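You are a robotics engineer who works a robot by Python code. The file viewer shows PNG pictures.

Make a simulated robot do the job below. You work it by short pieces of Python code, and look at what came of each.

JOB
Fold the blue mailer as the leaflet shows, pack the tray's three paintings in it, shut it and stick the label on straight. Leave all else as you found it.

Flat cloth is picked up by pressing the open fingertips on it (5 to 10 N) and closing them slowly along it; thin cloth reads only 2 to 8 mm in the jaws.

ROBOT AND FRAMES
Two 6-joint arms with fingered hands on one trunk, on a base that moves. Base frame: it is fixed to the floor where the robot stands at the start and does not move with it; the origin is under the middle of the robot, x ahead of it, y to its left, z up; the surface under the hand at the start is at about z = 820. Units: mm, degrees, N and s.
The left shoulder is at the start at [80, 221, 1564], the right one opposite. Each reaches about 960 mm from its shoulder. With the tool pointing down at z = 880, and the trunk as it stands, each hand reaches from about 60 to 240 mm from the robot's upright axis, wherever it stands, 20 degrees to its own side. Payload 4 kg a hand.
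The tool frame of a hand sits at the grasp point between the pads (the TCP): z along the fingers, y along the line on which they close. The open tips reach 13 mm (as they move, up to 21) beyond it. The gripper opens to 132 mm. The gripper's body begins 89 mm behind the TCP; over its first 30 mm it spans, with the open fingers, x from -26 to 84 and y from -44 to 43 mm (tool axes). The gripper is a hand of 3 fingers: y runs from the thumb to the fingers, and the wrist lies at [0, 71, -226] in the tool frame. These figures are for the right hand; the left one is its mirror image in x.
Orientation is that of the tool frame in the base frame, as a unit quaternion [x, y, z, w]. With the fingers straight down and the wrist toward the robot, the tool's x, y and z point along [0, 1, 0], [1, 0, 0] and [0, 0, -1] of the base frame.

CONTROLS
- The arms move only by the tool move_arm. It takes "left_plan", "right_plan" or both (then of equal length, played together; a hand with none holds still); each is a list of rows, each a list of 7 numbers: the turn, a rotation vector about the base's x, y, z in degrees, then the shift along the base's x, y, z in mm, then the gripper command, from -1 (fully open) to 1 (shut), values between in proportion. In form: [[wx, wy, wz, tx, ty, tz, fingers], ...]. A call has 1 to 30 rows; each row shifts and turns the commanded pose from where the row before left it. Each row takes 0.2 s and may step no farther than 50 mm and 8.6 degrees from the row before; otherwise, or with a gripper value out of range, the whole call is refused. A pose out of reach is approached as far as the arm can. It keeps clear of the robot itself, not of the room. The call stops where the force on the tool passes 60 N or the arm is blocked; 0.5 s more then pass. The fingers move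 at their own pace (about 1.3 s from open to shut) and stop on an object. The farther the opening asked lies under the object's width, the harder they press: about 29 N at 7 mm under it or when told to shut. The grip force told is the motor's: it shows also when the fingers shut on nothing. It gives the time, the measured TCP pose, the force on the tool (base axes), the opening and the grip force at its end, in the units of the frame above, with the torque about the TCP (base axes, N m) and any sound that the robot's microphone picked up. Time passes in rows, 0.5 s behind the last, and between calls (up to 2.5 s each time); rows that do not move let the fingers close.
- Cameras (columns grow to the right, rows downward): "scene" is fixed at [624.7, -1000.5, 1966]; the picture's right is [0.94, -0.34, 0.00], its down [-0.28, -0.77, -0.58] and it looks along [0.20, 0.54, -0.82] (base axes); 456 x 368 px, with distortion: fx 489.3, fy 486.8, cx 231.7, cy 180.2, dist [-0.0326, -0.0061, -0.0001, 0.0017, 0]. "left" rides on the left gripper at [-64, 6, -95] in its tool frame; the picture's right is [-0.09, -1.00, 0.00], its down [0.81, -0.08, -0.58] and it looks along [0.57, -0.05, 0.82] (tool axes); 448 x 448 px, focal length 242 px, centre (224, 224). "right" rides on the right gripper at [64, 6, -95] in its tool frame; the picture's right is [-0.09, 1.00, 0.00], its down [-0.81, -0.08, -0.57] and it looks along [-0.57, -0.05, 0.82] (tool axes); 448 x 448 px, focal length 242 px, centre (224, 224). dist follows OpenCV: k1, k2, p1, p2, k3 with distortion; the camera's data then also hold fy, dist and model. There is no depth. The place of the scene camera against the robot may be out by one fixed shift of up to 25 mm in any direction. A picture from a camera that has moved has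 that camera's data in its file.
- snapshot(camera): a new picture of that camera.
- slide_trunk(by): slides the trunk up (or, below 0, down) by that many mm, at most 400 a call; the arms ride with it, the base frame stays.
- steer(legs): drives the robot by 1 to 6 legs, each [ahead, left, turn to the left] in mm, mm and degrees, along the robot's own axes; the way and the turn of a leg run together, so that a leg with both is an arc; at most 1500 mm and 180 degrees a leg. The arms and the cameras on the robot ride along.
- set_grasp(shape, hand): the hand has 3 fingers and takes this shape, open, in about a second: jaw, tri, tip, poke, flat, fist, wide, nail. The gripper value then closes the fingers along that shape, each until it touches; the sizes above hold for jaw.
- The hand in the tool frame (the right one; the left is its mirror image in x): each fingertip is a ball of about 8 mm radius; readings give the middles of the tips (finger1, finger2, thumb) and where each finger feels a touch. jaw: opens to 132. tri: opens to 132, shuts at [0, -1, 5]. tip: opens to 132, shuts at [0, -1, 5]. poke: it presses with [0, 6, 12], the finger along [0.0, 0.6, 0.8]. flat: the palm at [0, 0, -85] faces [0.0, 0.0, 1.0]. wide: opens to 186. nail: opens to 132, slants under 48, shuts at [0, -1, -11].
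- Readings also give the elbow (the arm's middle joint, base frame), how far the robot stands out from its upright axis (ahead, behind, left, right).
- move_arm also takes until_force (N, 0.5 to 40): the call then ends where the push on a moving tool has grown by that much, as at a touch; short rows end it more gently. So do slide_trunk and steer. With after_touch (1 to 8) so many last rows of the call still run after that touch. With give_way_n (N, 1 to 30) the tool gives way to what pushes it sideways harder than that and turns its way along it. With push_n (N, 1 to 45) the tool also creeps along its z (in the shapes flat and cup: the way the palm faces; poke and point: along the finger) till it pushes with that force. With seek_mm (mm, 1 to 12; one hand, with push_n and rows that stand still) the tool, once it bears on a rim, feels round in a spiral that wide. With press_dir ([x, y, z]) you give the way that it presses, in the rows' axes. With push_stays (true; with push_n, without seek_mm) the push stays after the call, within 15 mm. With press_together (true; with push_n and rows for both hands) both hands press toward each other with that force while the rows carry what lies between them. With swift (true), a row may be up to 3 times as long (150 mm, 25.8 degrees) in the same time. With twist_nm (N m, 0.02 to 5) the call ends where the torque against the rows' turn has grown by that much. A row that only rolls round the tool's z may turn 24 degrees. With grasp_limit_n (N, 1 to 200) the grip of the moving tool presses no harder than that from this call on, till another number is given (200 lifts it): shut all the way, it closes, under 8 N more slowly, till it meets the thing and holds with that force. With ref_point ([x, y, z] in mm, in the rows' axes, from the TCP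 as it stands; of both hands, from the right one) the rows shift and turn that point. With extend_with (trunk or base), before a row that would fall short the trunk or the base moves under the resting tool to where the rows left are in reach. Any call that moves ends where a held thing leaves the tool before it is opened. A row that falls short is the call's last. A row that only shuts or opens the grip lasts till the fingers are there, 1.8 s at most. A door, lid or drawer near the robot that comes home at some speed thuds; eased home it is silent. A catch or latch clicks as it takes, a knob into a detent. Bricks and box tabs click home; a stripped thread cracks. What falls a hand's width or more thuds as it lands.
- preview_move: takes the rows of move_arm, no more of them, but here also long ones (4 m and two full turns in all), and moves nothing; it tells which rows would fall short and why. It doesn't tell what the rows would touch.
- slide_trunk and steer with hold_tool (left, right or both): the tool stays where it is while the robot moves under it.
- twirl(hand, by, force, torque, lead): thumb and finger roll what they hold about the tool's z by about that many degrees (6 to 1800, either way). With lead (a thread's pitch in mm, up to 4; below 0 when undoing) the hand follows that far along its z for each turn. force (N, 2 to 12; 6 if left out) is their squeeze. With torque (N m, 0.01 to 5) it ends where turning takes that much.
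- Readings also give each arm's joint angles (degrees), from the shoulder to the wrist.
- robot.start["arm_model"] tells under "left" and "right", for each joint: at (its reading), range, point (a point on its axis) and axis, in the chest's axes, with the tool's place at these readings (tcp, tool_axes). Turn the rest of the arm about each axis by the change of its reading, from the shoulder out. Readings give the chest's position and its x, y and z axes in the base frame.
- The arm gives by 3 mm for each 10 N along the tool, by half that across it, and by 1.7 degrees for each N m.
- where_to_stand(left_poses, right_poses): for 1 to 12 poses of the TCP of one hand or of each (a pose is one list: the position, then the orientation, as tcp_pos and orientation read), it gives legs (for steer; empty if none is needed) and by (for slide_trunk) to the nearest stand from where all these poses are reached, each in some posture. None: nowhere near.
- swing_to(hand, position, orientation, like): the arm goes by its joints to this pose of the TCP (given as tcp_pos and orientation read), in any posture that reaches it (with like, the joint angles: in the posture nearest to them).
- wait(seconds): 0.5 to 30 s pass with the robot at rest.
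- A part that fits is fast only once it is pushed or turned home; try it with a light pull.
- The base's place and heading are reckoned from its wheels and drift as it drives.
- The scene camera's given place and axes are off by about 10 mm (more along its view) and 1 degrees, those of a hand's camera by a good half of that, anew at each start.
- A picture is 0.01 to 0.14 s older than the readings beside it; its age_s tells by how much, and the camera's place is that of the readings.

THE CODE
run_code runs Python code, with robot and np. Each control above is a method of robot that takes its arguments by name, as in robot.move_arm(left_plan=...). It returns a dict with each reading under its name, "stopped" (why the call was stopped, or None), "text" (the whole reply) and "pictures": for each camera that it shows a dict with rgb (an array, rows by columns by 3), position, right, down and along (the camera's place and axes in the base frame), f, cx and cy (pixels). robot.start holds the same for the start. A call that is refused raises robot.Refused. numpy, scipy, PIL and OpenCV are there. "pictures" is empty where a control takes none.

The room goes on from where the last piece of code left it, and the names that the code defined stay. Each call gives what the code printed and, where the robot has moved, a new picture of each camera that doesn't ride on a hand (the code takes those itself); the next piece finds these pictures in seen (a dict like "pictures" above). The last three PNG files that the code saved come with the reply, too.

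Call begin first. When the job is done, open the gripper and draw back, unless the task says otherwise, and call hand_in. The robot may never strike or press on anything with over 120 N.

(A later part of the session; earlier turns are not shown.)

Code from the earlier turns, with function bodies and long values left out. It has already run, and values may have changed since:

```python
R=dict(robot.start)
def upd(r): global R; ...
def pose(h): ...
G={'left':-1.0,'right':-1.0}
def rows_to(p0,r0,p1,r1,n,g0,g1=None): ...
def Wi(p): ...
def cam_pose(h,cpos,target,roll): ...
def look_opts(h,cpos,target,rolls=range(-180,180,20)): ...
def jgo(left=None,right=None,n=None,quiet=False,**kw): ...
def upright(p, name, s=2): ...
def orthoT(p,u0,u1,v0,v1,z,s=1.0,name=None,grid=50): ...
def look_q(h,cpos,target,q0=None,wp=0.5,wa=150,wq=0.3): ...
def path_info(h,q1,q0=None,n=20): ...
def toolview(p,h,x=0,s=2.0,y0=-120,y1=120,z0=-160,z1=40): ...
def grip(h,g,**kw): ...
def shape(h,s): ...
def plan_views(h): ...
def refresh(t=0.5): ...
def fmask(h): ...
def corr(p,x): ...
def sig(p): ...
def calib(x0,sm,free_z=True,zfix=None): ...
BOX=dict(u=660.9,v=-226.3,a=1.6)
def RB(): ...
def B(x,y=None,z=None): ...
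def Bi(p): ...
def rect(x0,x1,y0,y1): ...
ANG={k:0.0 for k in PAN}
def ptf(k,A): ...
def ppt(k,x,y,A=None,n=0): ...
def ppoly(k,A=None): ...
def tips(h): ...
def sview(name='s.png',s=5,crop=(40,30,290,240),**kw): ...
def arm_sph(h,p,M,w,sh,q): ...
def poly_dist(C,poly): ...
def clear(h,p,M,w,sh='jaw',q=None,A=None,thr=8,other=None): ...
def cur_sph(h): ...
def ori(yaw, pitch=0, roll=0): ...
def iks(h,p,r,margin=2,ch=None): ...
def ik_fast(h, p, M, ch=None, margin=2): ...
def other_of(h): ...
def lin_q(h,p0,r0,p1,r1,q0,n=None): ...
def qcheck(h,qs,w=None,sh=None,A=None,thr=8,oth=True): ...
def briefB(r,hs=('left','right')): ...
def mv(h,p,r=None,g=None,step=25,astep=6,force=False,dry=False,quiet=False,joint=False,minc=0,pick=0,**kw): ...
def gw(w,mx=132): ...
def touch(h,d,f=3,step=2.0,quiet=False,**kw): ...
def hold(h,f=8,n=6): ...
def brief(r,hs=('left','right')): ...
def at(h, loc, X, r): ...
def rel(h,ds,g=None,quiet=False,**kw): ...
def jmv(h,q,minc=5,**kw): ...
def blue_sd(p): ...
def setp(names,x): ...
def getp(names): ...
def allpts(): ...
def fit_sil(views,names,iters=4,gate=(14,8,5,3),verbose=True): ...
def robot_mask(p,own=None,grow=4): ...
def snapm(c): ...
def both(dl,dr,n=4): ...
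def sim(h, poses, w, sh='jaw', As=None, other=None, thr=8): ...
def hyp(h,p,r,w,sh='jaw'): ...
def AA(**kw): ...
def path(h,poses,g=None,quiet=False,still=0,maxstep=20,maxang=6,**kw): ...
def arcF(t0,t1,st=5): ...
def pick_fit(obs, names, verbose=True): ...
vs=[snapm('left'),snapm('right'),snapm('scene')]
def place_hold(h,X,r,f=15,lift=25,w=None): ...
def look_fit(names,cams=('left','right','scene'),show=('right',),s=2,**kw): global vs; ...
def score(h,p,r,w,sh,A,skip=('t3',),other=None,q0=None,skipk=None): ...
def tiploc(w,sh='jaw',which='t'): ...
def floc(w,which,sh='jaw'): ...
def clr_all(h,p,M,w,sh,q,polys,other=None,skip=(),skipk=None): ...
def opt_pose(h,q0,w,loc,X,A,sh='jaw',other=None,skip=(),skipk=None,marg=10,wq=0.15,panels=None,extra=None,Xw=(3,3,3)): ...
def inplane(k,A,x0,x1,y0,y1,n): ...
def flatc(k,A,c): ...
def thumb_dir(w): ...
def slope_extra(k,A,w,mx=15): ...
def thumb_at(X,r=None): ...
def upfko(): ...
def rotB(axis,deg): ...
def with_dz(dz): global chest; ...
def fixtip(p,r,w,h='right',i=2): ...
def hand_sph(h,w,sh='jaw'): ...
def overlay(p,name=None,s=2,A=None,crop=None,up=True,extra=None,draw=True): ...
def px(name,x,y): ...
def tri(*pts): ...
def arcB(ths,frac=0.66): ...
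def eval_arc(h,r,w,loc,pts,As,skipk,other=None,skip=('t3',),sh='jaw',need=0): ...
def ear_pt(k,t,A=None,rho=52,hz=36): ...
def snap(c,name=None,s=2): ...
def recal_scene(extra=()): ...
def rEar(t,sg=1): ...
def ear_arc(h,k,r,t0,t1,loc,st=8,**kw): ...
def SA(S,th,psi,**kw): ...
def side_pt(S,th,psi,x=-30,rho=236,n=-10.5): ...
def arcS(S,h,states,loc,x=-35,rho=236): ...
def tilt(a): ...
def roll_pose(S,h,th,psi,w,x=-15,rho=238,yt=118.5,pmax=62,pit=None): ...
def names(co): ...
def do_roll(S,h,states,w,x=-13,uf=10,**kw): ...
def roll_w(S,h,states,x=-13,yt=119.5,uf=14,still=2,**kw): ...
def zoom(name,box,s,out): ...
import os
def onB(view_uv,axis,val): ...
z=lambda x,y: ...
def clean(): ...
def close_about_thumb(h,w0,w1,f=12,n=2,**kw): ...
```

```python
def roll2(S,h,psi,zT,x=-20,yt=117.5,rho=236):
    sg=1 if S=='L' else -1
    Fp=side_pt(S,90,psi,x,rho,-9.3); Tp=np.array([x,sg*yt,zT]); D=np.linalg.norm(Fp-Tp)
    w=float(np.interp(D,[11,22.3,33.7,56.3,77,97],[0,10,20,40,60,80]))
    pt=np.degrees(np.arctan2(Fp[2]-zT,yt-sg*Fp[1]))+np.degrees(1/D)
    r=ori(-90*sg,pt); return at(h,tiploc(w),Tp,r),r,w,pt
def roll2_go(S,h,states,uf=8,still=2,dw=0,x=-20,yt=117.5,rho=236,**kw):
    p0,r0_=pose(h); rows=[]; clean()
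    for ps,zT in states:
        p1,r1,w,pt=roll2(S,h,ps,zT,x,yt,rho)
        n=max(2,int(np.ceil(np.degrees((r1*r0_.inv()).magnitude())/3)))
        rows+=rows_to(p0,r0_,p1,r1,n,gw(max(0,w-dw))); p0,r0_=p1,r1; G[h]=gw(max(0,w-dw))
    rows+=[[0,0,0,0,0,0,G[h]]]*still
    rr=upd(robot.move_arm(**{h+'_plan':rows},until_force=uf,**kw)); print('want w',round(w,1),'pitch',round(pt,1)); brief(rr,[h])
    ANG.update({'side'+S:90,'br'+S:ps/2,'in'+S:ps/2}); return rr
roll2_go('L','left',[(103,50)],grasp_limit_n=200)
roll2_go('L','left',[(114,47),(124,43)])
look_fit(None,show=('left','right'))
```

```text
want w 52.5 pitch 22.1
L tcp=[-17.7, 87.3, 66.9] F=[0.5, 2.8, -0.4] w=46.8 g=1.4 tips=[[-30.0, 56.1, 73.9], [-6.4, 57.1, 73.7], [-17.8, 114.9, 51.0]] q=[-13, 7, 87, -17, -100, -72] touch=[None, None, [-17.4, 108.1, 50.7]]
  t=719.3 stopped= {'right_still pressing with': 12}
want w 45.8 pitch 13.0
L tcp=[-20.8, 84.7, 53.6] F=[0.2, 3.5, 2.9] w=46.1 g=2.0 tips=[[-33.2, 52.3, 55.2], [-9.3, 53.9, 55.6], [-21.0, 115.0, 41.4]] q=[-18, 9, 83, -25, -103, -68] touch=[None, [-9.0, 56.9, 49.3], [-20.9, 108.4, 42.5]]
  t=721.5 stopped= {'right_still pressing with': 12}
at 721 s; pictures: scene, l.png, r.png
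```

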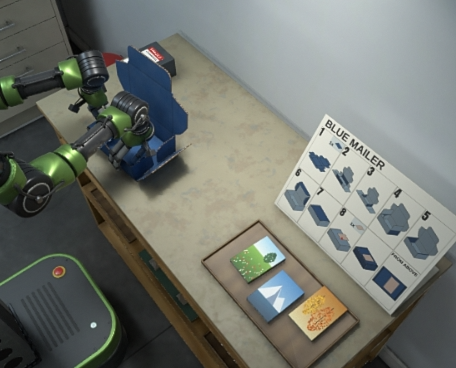

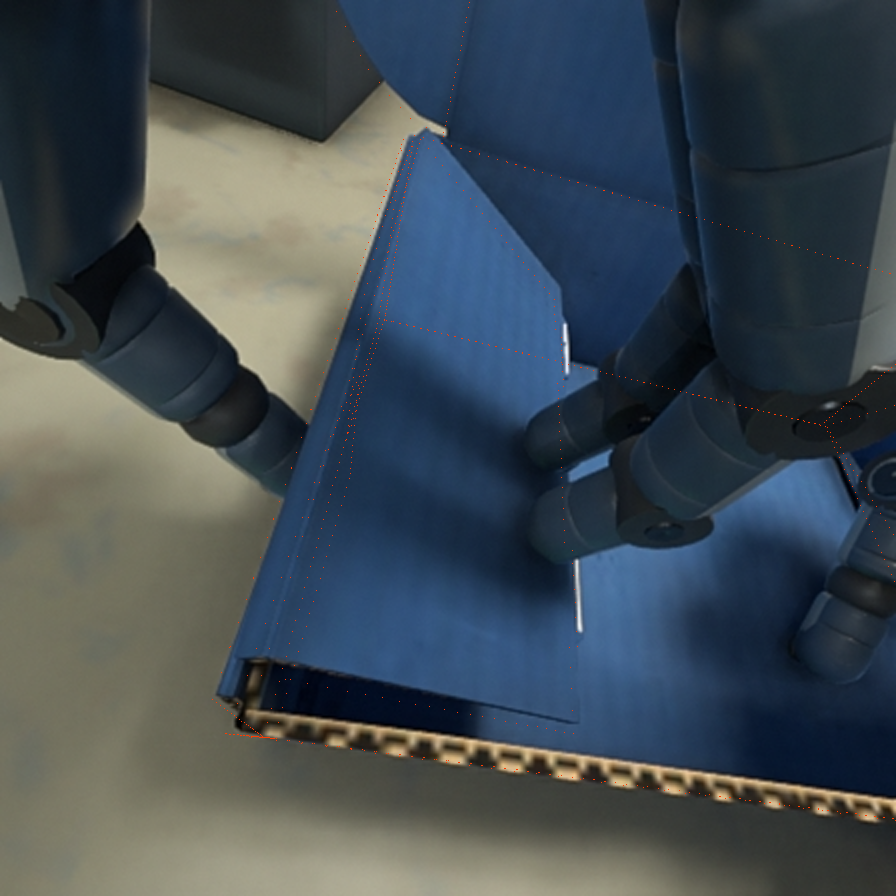

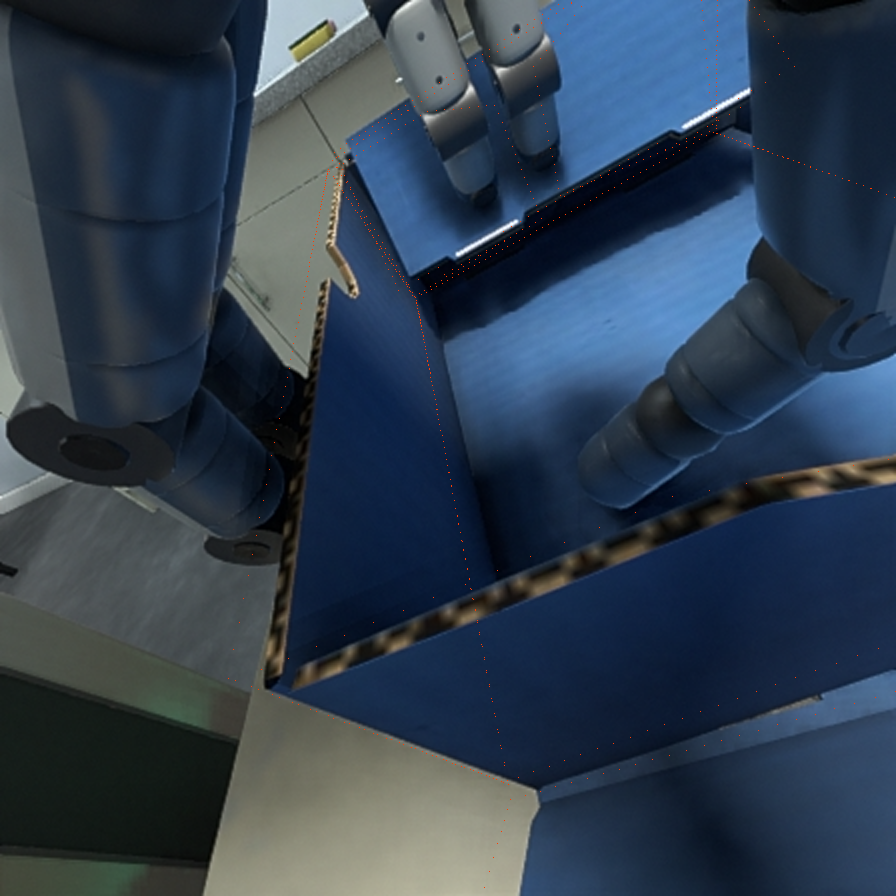

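```python
pick_fit([(*px('r.png',538,790),'base',(-77,-106)),(*px('r.png',425,297),'base',(-77,106)),
 (*px('r.png',274,686),'front',(-147,-106)),(*px('r.png',342,165),'front',(-147,106)),(*px('l.png',245,720),'front',(-147,106)),(*px('l.png',860,806),'front',(-147,106),(-147,-106)),
 (*px('l.png',225,695),'sideL',(-77,180)),(*px('l.png',413,138),'sideL',(77,180)),
 (*px('l.png',577,722),'inL',(-71,257)),(*px('l.png',560,285),'inL',(71,257)),(*px('r.png',410,277),'inL',(-71,257))],['u','v','a','front','sideL','inL'])
roll2_go('L','left',[(130,41),(138,37)])
look_fit(None,show=('left','right'))
```

```text
{'u': 626.1, 'v': -209.2, 'a': 7.9, 'front': 87.3, 'sideL': 89.4, 'inL': 61.5} [ 1.2  0.3  2.9 -1.7  4.4  1.3  5.6 -1.9 -1.  -1.6  7.  -1.3  3.3  6.7
  0.8 -3.4  0.8  3.1 -3.6  3.5 -4.7]
want w 39.3 pitch 9.0
L tcp=[-20.1, 90.6, 46.4] F=[-0.1, 0.4, 1.7] w=36.2 g=1.6 tips=[[-32.1, 64.0, 46.0], [-7.2, 64.6, 45.8], [-20.4, 114.7, 38.4]] q=[-19, 11, 79, -28, -103, -66] touch=[None, [-8.1, 68.7, 41.8], [-19.7, 105.5, 39.0]]
  t=723.3 stopped= {'right_still pressing with': 12}
at 723 s; pictures: scene, l.png, r.png
```

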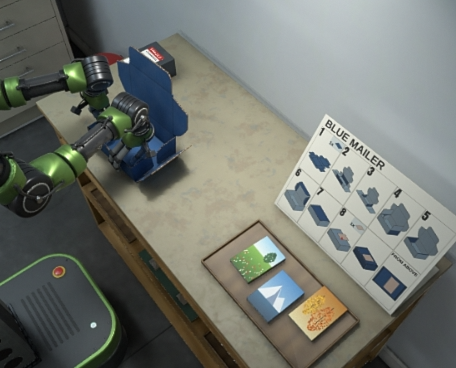

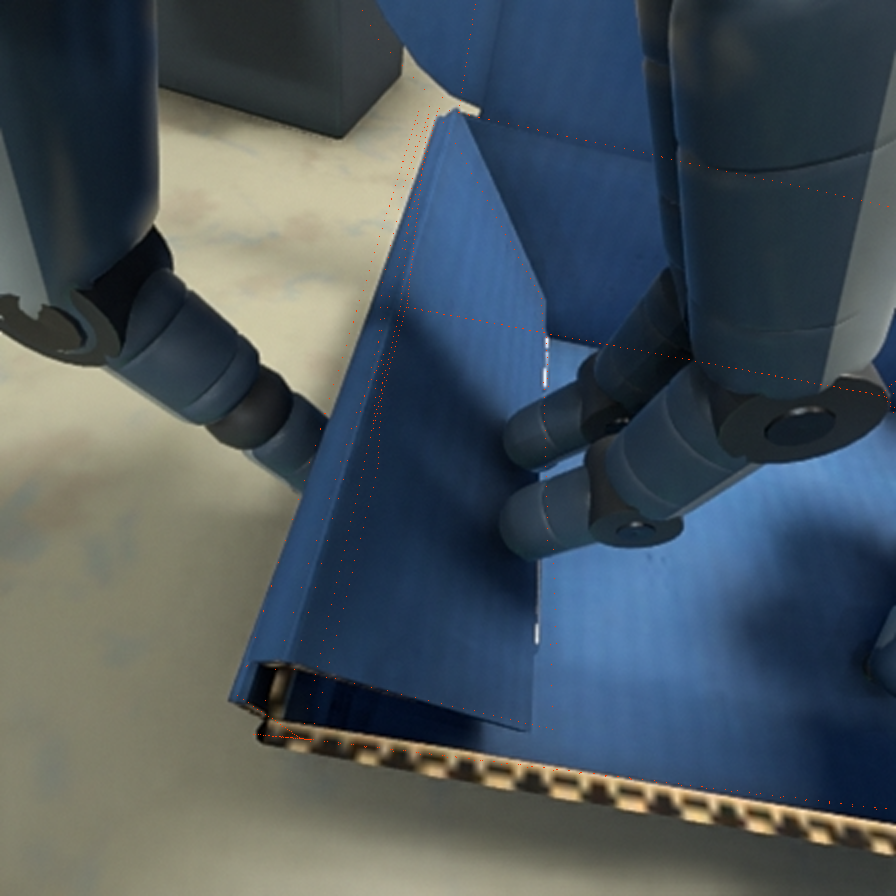

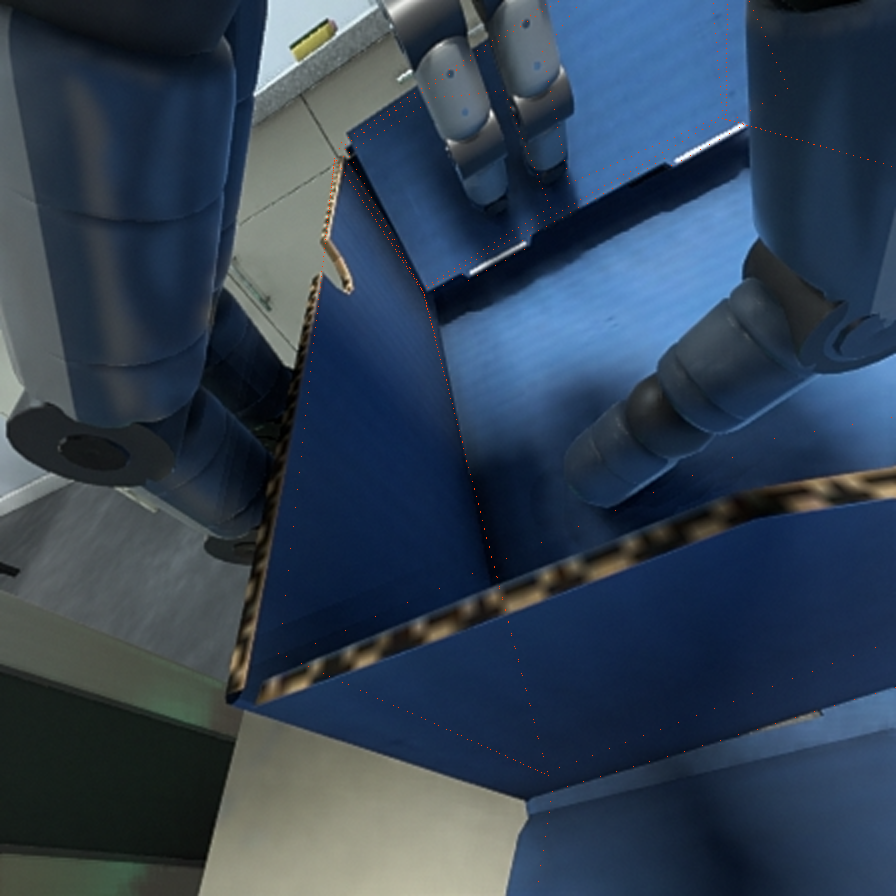

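```python
BOX['v']-=2.5; BOX['a']-=1.0; BOX['u']-=1
roll2_go('L','left',[(147,33),(156,29)])
roll2_go('L','left',[(165,26)])
look_fit(None,show=('left','right'))
```

```text
want w 29.0 pitch 6.3
L tcp=[-19.8, 94.3, 33.5] F=[0.0, 2.8, 2.8] w=29.1 g=1.3 tips=[[-31.5, 72.7, 30.7], [-8.4, 72.5, 31.2], [-19.5, 117.5, 26.8]] q=[-20, 11, 76, -30, -102, -65] touch=[None, [-7.4, 78.5, 28.1], [-19.9, 108.2, 26.8]]
  t=725.3 stopped= {'right_still pressing with': 12}
want w 22.9 pitch 5.3
L tcp=[-20.6, 99.7, 32.3] F=[0.9, 1.9, 0.3] w=18.8 g=0.9 tips=[[-32.3, 83.1, 29.6], [-9.1, 82.2, 29.9], [-20.9, 115.1, 26.6]] q=[-20, 11, 75, -31, -102, -65] touch=[None, [-8.0, 89.4, 28.1], [-20.4, 107.4, 26.4]]
  t=726.7 stopped= {'right_still pressing with': 12}
at 727 s; pictures: scene, l.png, r.png
```

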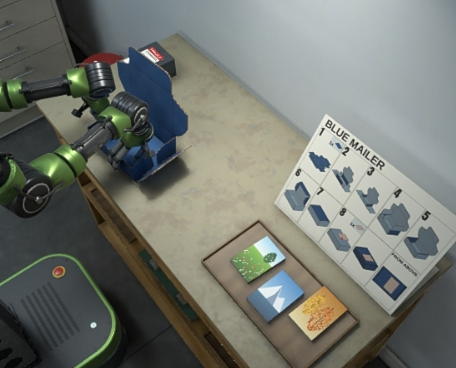

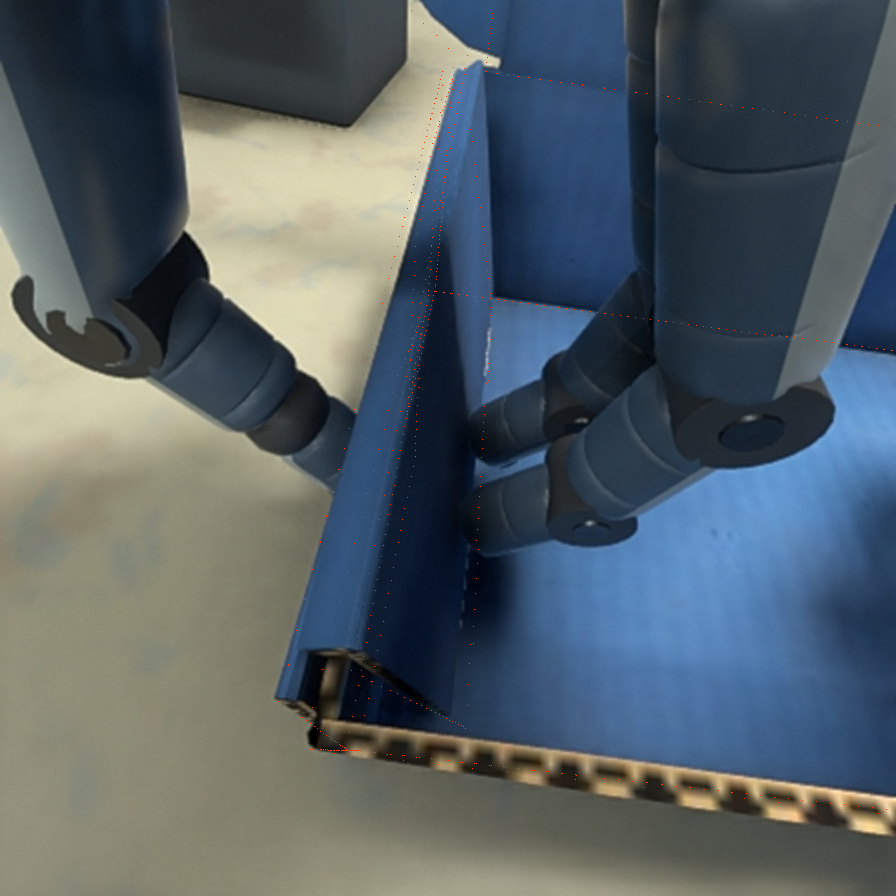

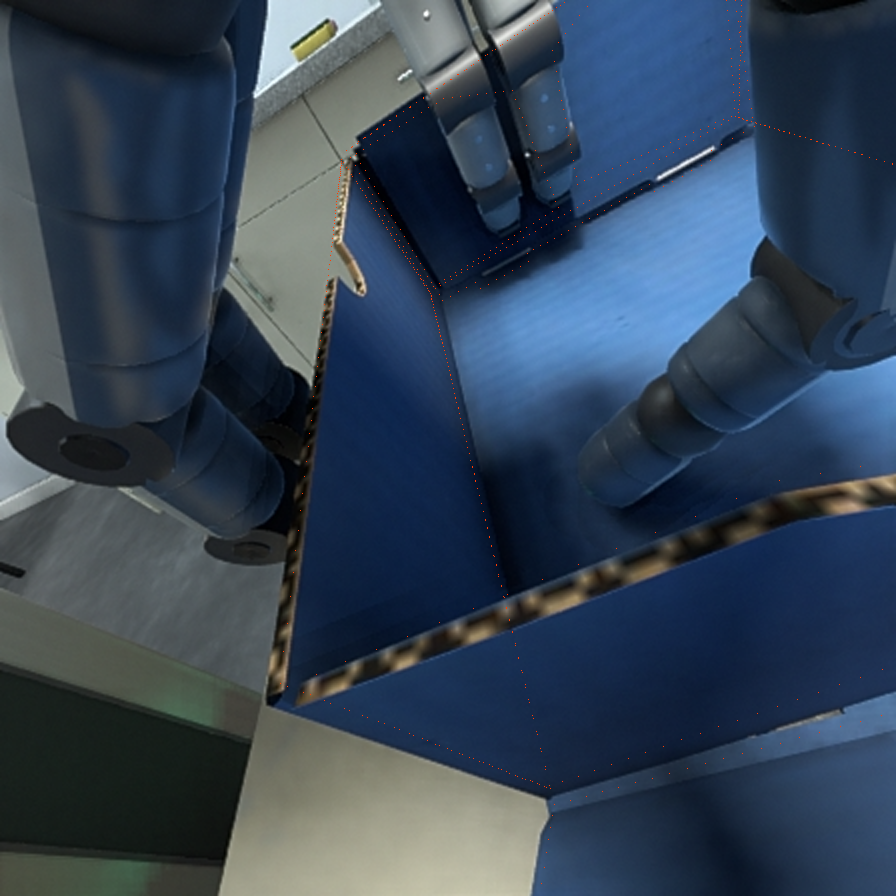

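```python
def squeeze(S,h,w,x=-20,yt=116,zT=25,pt=4,**kw):
    sg=1 if S=='L' else -1; r=ori(-90*sg,pt); clean()
    rr=path(h,[(at(h,tiploc(max(w,7)),(x,sg*yt,zT),r),r)],g=gw(w),maxstep=1.5,still=4,**kw); return rr
squeeze('L','left',14,yt=116.5)
squeeze('L','left',8,yt=116.5,grasp_limit_n=20)
ANG.update(brL=90,inL=90)
look_fit(None,show=('left','right'))
```

```text
L tcp=[-20.0, 102.8, 29.7] F=[-0.2, -0.5, 1.0] w=11.5 g=0.1 tips=[[-32.4, 87.3, 25.2], [-7.5, 87.1, 24.3], [-19.8, 116.8, 24.8]] q=[-20, 12, 74, -33, -102, -64] touch=[None, [-8.6, 94.5, 25.4], None]
  t=728.9 stopped= {'right_still pressing with': 12}
L tcp=[-20.0, 106.9, 26.8] F=[-0.7, -4.9, 0.6] w=10.3 g=10.3 tips=[[-32.4, 93.5, 22.5], [-8.6, 93.5, 22.8], [-19.5, 116.1, 24.3]] q=[-20, 11, 74, -32, -102, -65] touch=[[-30.7, 100.3, 23.4], [-8.6, 98.8, 22.5], [-20.1, 108.6, 24.2]]
  t=730.9 stopped= {'right_still pressing with': 12}
at 731 s; pictures: scene, l.png, r.png
```

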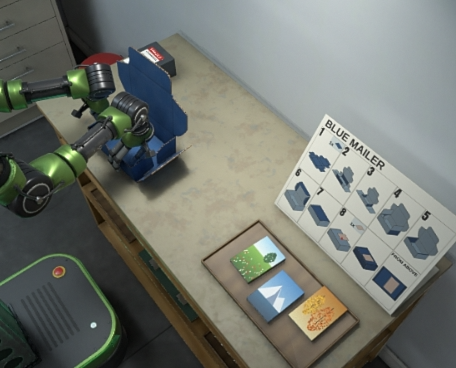

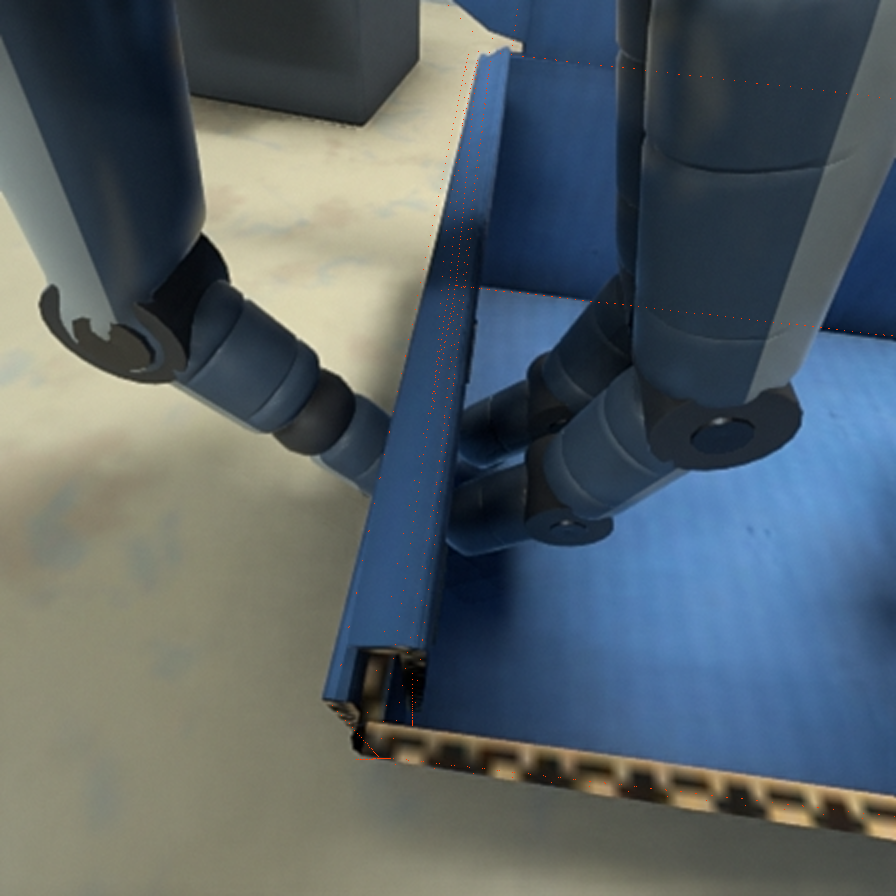

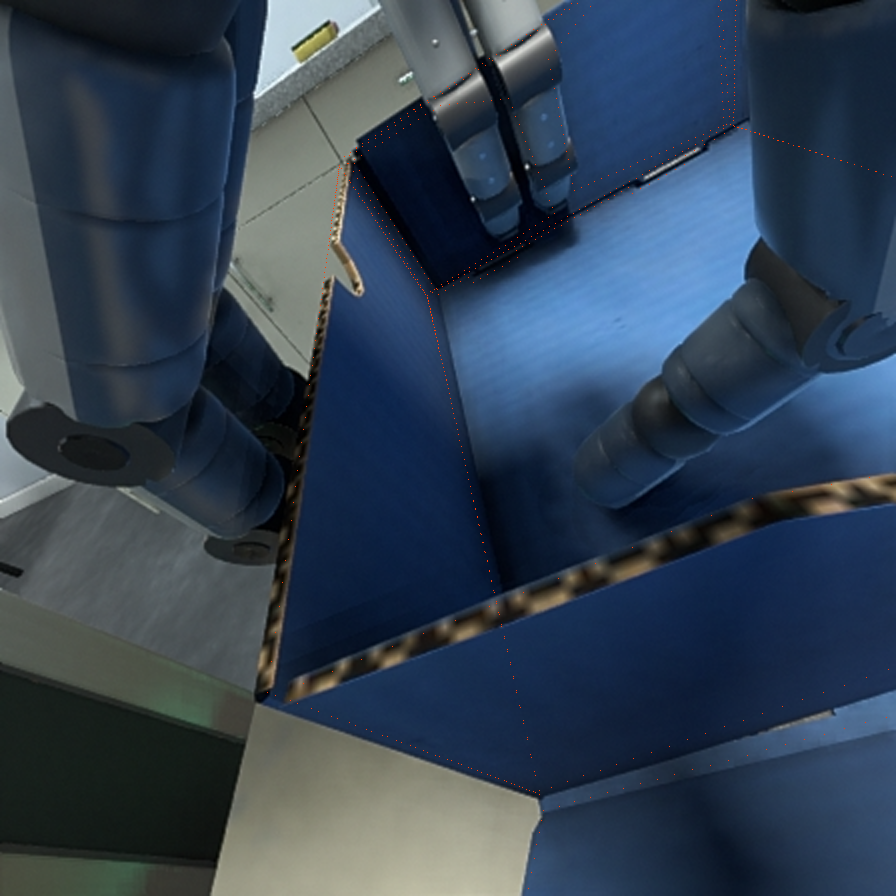

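```python
print([k for k in robot.start]); print(R['text'][-900:])
zoom('r.png',(420,90,760,320),4,'z1.png')
overlay(vs[1],'r.png',2,draw=False); zoom('r.png',(420,90,760,320),4,'z1.png')
overlay(vs[0],'l.png',2,draw=False); zoom('l.png',(290,600,490,800),4,'z2.png')
```

```text
['stopped', 'text', 'clock', 'left_tcp_pos', 'left_orientation', 'left_force', 'left_wrist_torque', 'left_grip_width', 'left_grasp_force', 'left_shape', 'left_fingertips', 'left_joint angles', 'left_elbow', 'right_tcp_pos', 'right_orientation', 'right_force', 'right_wrist_torque', 'right_grip_width', 'right_grasp_force', 'right_shape', 'right_fingertips', 'right_joint angles', 'right_elbow', 'trunk travel left (down, up)', 'robot x, y, heading', 'stands out', 'chest position', 'chest axes', 'pictures', 'arm_model']
, 0.0, 74.3, -32.3, -101.7, -64.7]
left_elbow: [278.3, 51.6, 1144.0]
right_tcp_pos: [620.1, -65.4, 852.8]
right_orientation: [0.799, -0.55, -0.203, 0.132]
right_force: [-2.6, -0.2, 11.7]
right_mean force: [-2.47, -0.14, 12.15]
right_still pressing with: 12
right_wrist_torque: [0.06, -0.24, 0.02]
right_grip_width: 45.0
right_grasp_force: 0.0
right_shape: jaw
right_fingertips: [[12.1, 30.4, 3.9], [-12.1, 29.8, 5.1], [0.1, -31.5, 3.9]]
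right_touch: [-, -, [5.0, -33.4, 14.5]]
right_joint angles: [-18.4, 11.1, 0.0, 75.3, 5.3, -69.9, -161.2]
right_elbow: [394.4, -297.4, 1142.8]
left joints allow a turn about the tool's z of: [100.0, -30.0]
trunk travel left (down, up): [-755.0, 85.0]
robot x, y, heading: [163.3, -178.3, 18.7]
stands out: [575.0, 290.0, 312.0, 312.0]
chest position: [165.3, -181.4, 1502.8]
chest axes: [[0.9465, 0.3228, -0.001], [-0.3228, 0.9465, 0.0005], [0.0011, -0.0001, 1.0]]
at 731 s; pictures: z1.png, l.png, z2.png
```

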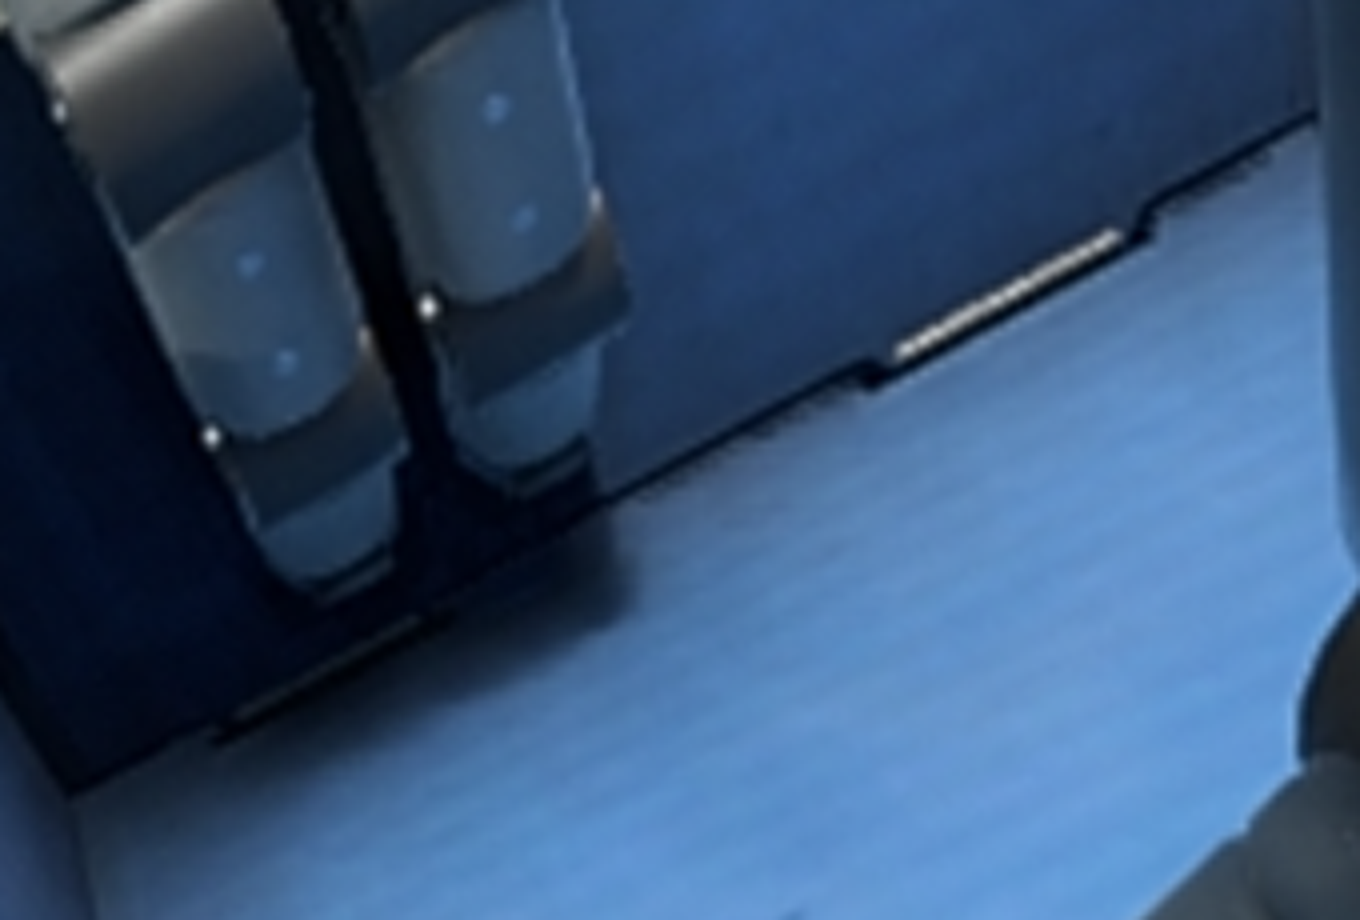

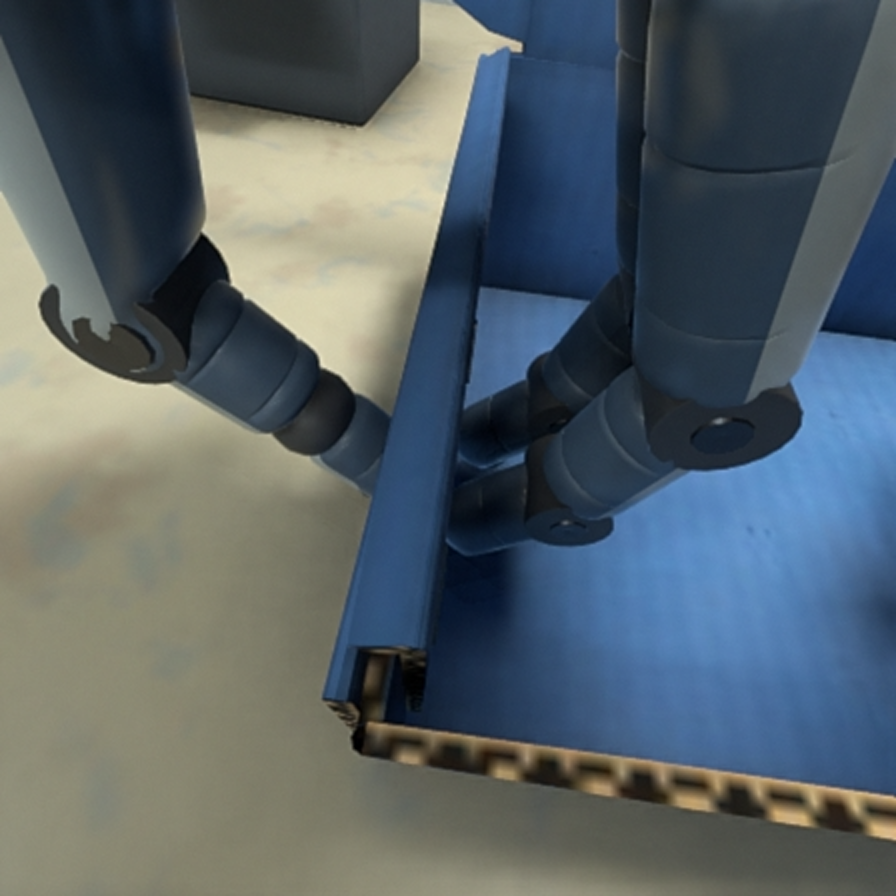

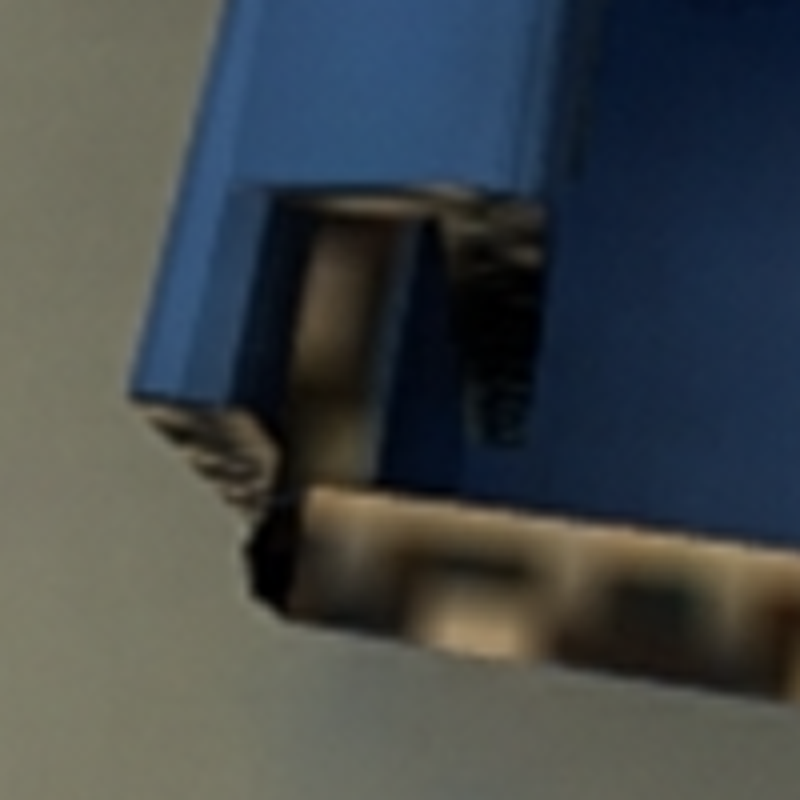

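```python
clean(); G['left']=1.0
rr=upd(robot.move_arm(left_plan=[[0,0,0,*map(float,RB().apply([0,-0.4,0])),1.0]]*3+[[0,0,0,0,0,0,1.0]]*4,grasp_limit_n=200)); brief(rr,['left'])
print([l for l in rr['text'].split('\n') if 'sound' in l.lower() or 'click' in l.lower() or 'heard' in l.lower()])
look_fit(None,show=()); overlay(vs[1],'r.png',2,draw=False); zoom('r.png',(420,90,760,320),4,'z1.png')
```

```text
L tcp=[-19.8, 106.6, 26.4] F=[-0.4, -1.6, -0.0] w=9.8 g=29.6 tips=[[-32.2, 93.6, 23.0], [-7.8, 94.4, 23.0], [-19.8, 114.2, 24.2]] q=[-20, 12, 74, -32, -102, -65] touch=[[-30.7, 100.9, 23.0], [-7.8, 99.1, 22.8], [-19.9, 108.1, 24.1]]
  t=733.5 stopped= {'right_still pressing with': 12}
[]
at 734 s; pictures: scene, r.png, z1.png
```

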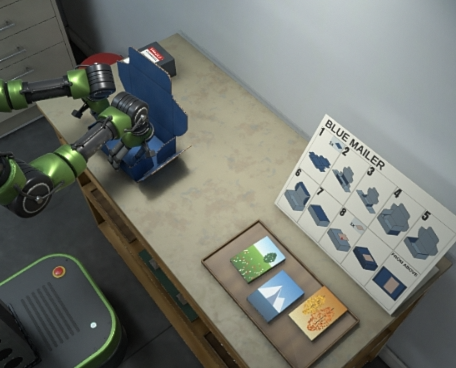

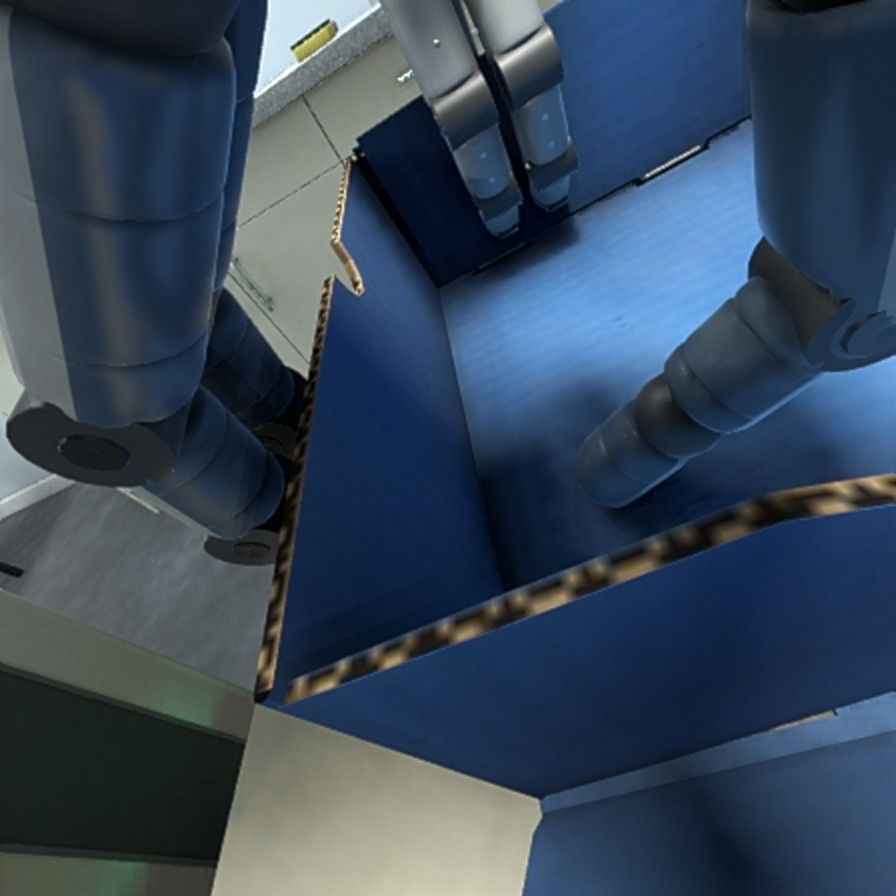

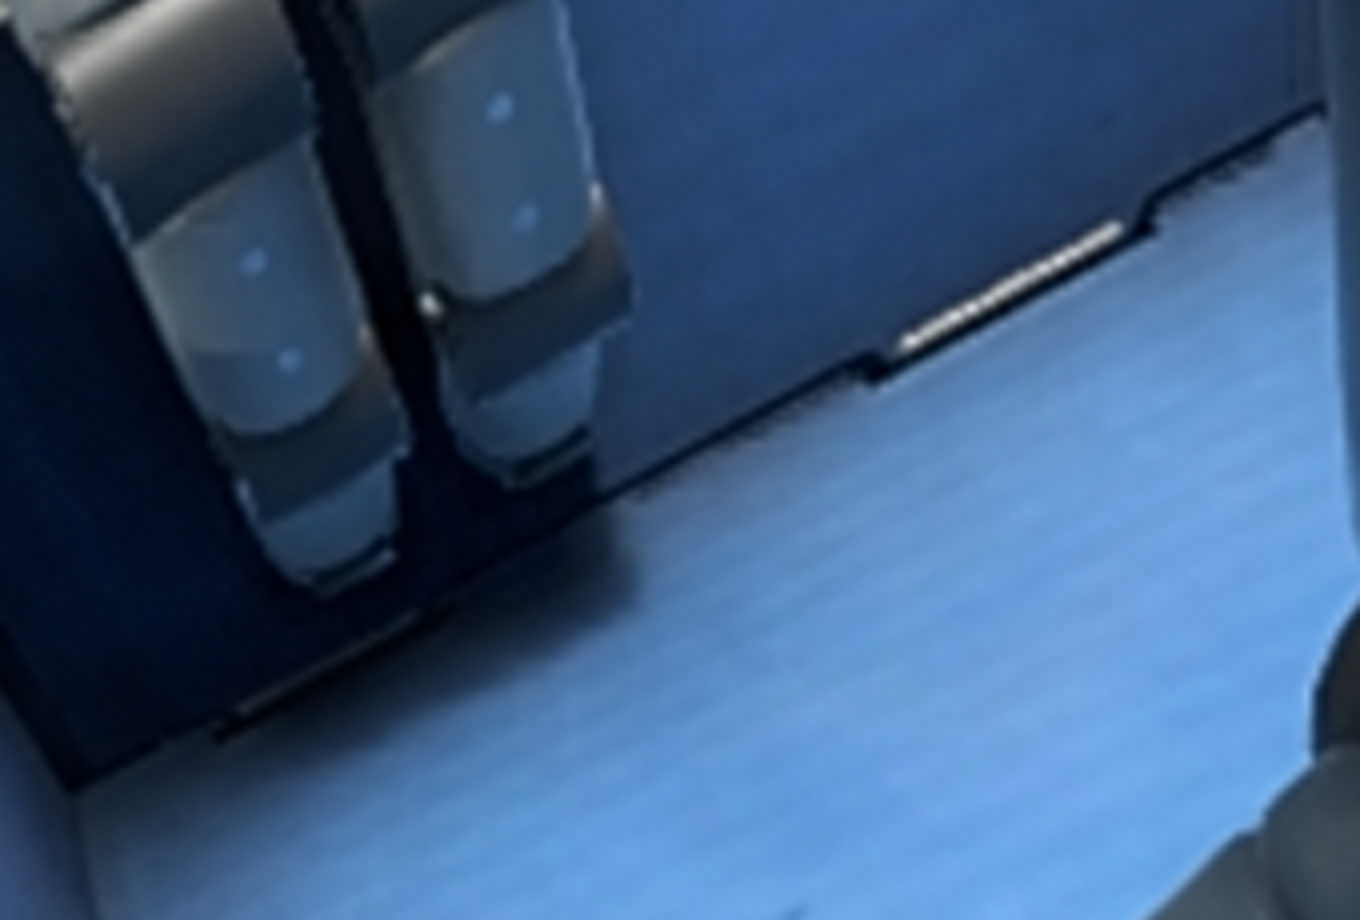

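```python
clean()
rr=touch('left',[0,0,-9],22,0.75)
print([l for l in rr['text'].split('\n') if 'sound' in l.lower() or 'click' in l.lower() or 'heard' in l.lower()])
look_fit(None,show=()); overlay(vs[1],'r.png',2,draw=False); zoom('r.png',(420,90,760,320),4,'z1.png');overlay(vs[0],'l.png',2,draw=False)
```

```text
L tcp=[-19.9, 106.6, 26.5] F=[-2.4, -2.1, 16.8] w=9.8 g=28.6 tips=[[-31.6, 95.3, 22.9], [-7.9, 94.4, 23.2], [-19.8, 114.3, 24.2]] q=[-20, 12, 74, -32, -101, -64] touch=[[-30.8, 100.0, 23.4], [-7.4, 99.6, 23.2], [-19.5, 109.2, 24.4]]
  t=736.2 stopped= {'right_still pressing with': 12}
[]
at 736 s; pictures: scene, r.png, z1.png, l.png
```

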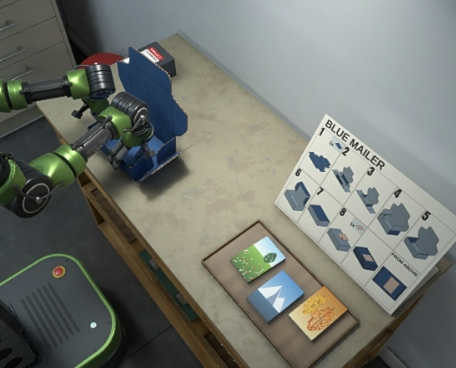

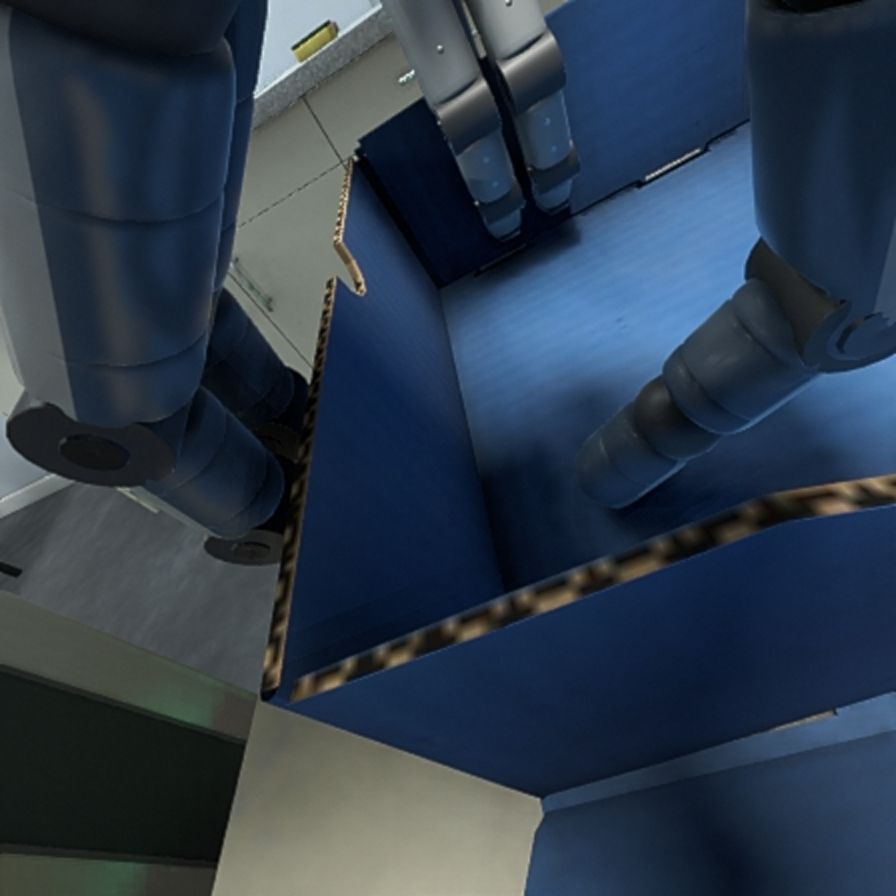

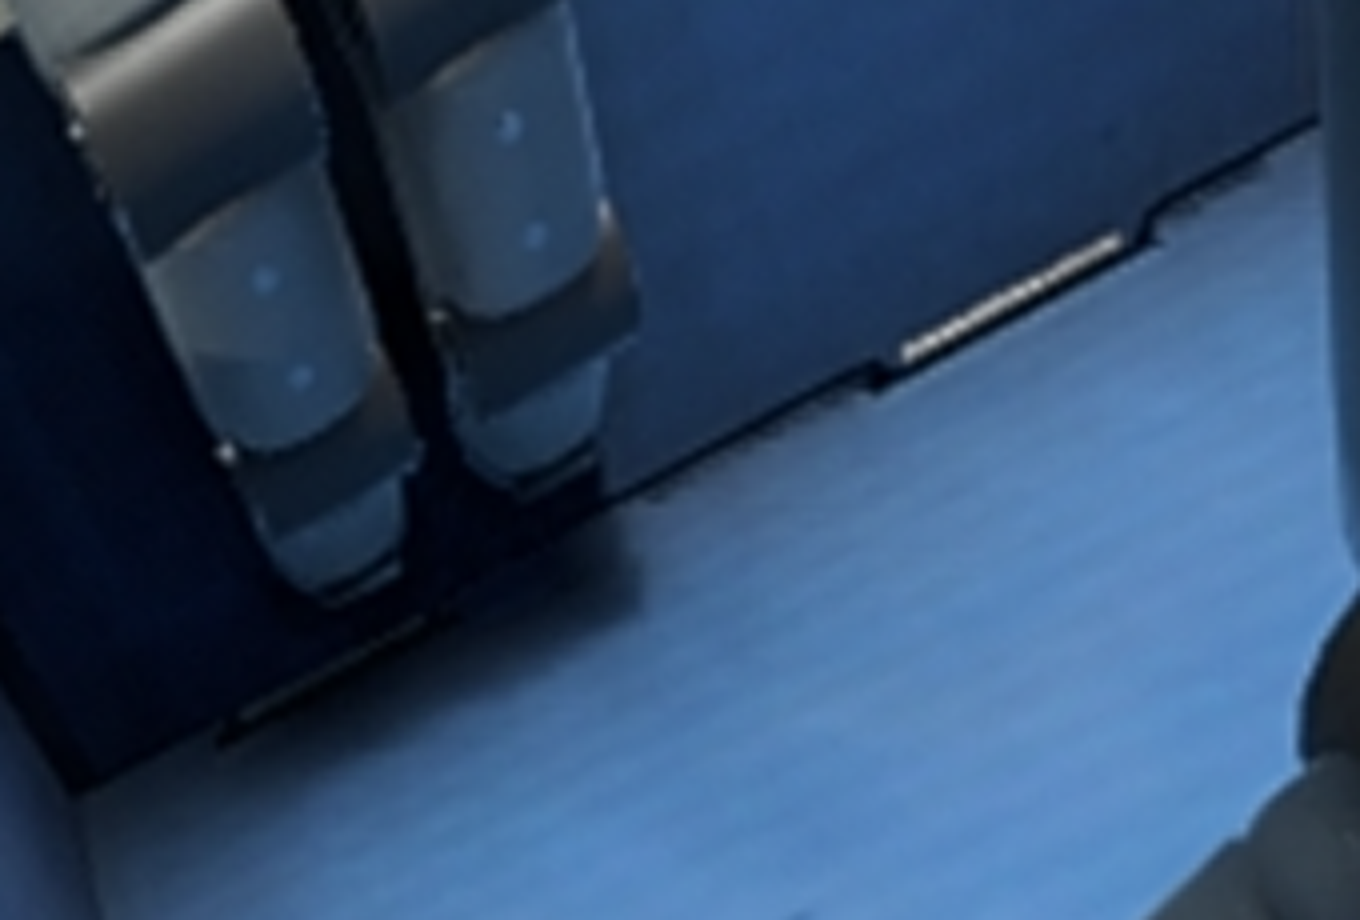

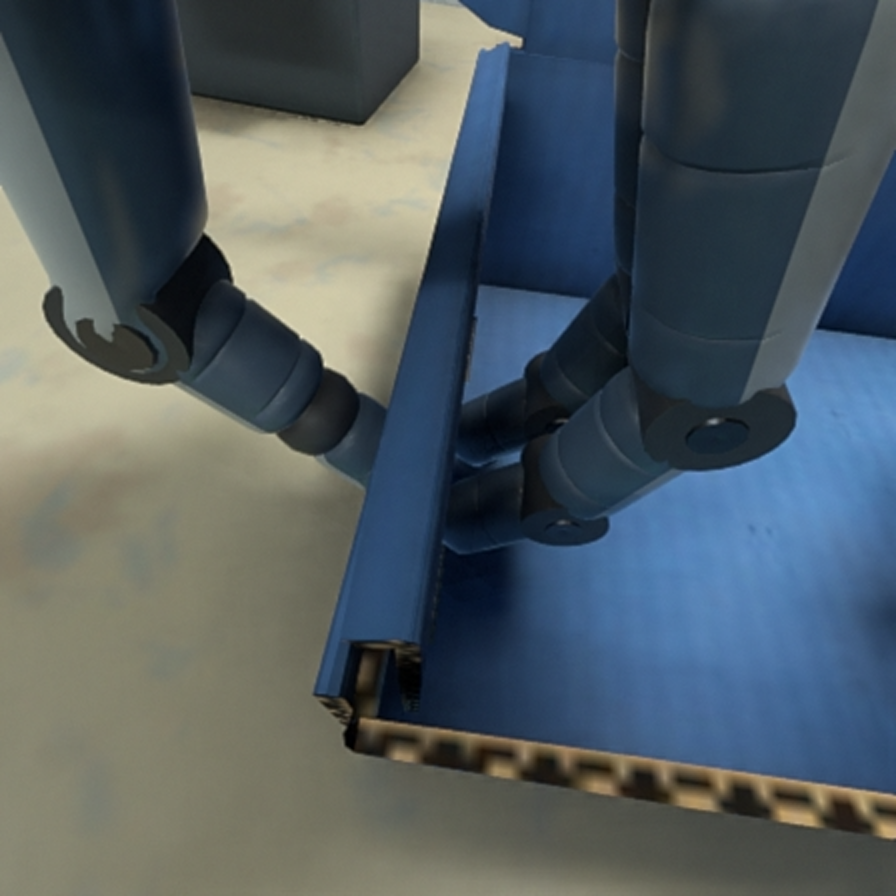

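```python
print([k for k in R if k not in robot.start]); print(sorted(os.listdir('.'))[:80])
SND=[]
_upd0=upd
def upd(r):
    for l in r.get('text','').split('\n'):
        if any(k in l.lower() for k in ('sound','click','heard','thud','crack','microph')):
            SND.append((r.get('clock'),l)); print('SOUND:',l)
    return _upd0(r)
rel('left',[[0,0,1.5]]*3+[[0,0,0]])
clean(); rel('left',[[0,0,0]]*6,g=gw(34))
look_fit(None,show=()); overlay(vs[1],'r.png',2,draw=False); zoom('r.png',(420,90,760,320),4,'z1.png');overlay(vs[0],'l.png',2,draw=False)
```

```text
["left joints allow a turn about the tool's z of", "right joints allow a turn about the tool's z of", 'left_mean force', 'right_mean force', 'stopped in row 12 (left hand)', 'stopped in row 15 (right hand)', 'stopped in row 17 (right hand)', 'stopped in row 11 (left hand)', 'stopped in row 10 (right hand)', 'stopped in row 10 (left hand)', 'stopped in row 8 (left hand)', 'stopped in row 22 (left hand)', 'stopped in row 9 (left hand)', 'stopped in row 18 (left hand)', 'stopped in row 19 (right hand)', 'stopped in row 6 (right hand)', 'stopped in row 6 (left hand)', 'stopped in row 8 (right hand)', 'stopped in row 4 (right hand)', 'left_touch', 'right_still pressing with', 'right_touch']
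['.link', '.mark', '.new', '.shown', 'l.png', 'l2.png', 'l3.png', 'leaf.png', 'left.png', 'm.png', 'mos.png', 'n.png', 'now.json', 'o.png', 'pics', 'printed.txt', 'r.png', 'r0.png', 'r2.png', 'right.png', 's.png', 'scene.png', 'shapes.png', 'z1.png', 'z2.png', 'z3.png']
L tcp=[-19.9, 106.6, 26.9] F=[-2.0, -3.4, 8.1] w=9.8 g=28.7 tips=[[-31.6, 95.3, 23.3], [-7.9, 94.4, 23.6], [-19.8, 114.3, 24.6]] q=[-20, 12, 74, -32, -101, -64] touch=[[-31.2, 100.7, 22.8], [-7.3, 99.6, 23.6], [-19.7, 108.3, 25.4]]
  t=737.1 stopped= {'right_still pressing with': 12}
L tcp=[-18.6, 105.2, 26.7] F=[-0.0, -1.3, 0.6] w=34.3 g=0.0 tips=[[-30.1, 80.3, 23.8], [-5.9, 78.5, 23.5], [-18.5, 130.5, 21.5]] q=[-20, 12, 74, -32, -102, -64] touch=[[-29.0, 87.0, 21.1], [-7.2, 86.5, 20.5], None]
  t=740.5 stopped= {'right_still pressing with': 12}
at 741 s; pictures: scene, r.png, z1.png, l.png
```

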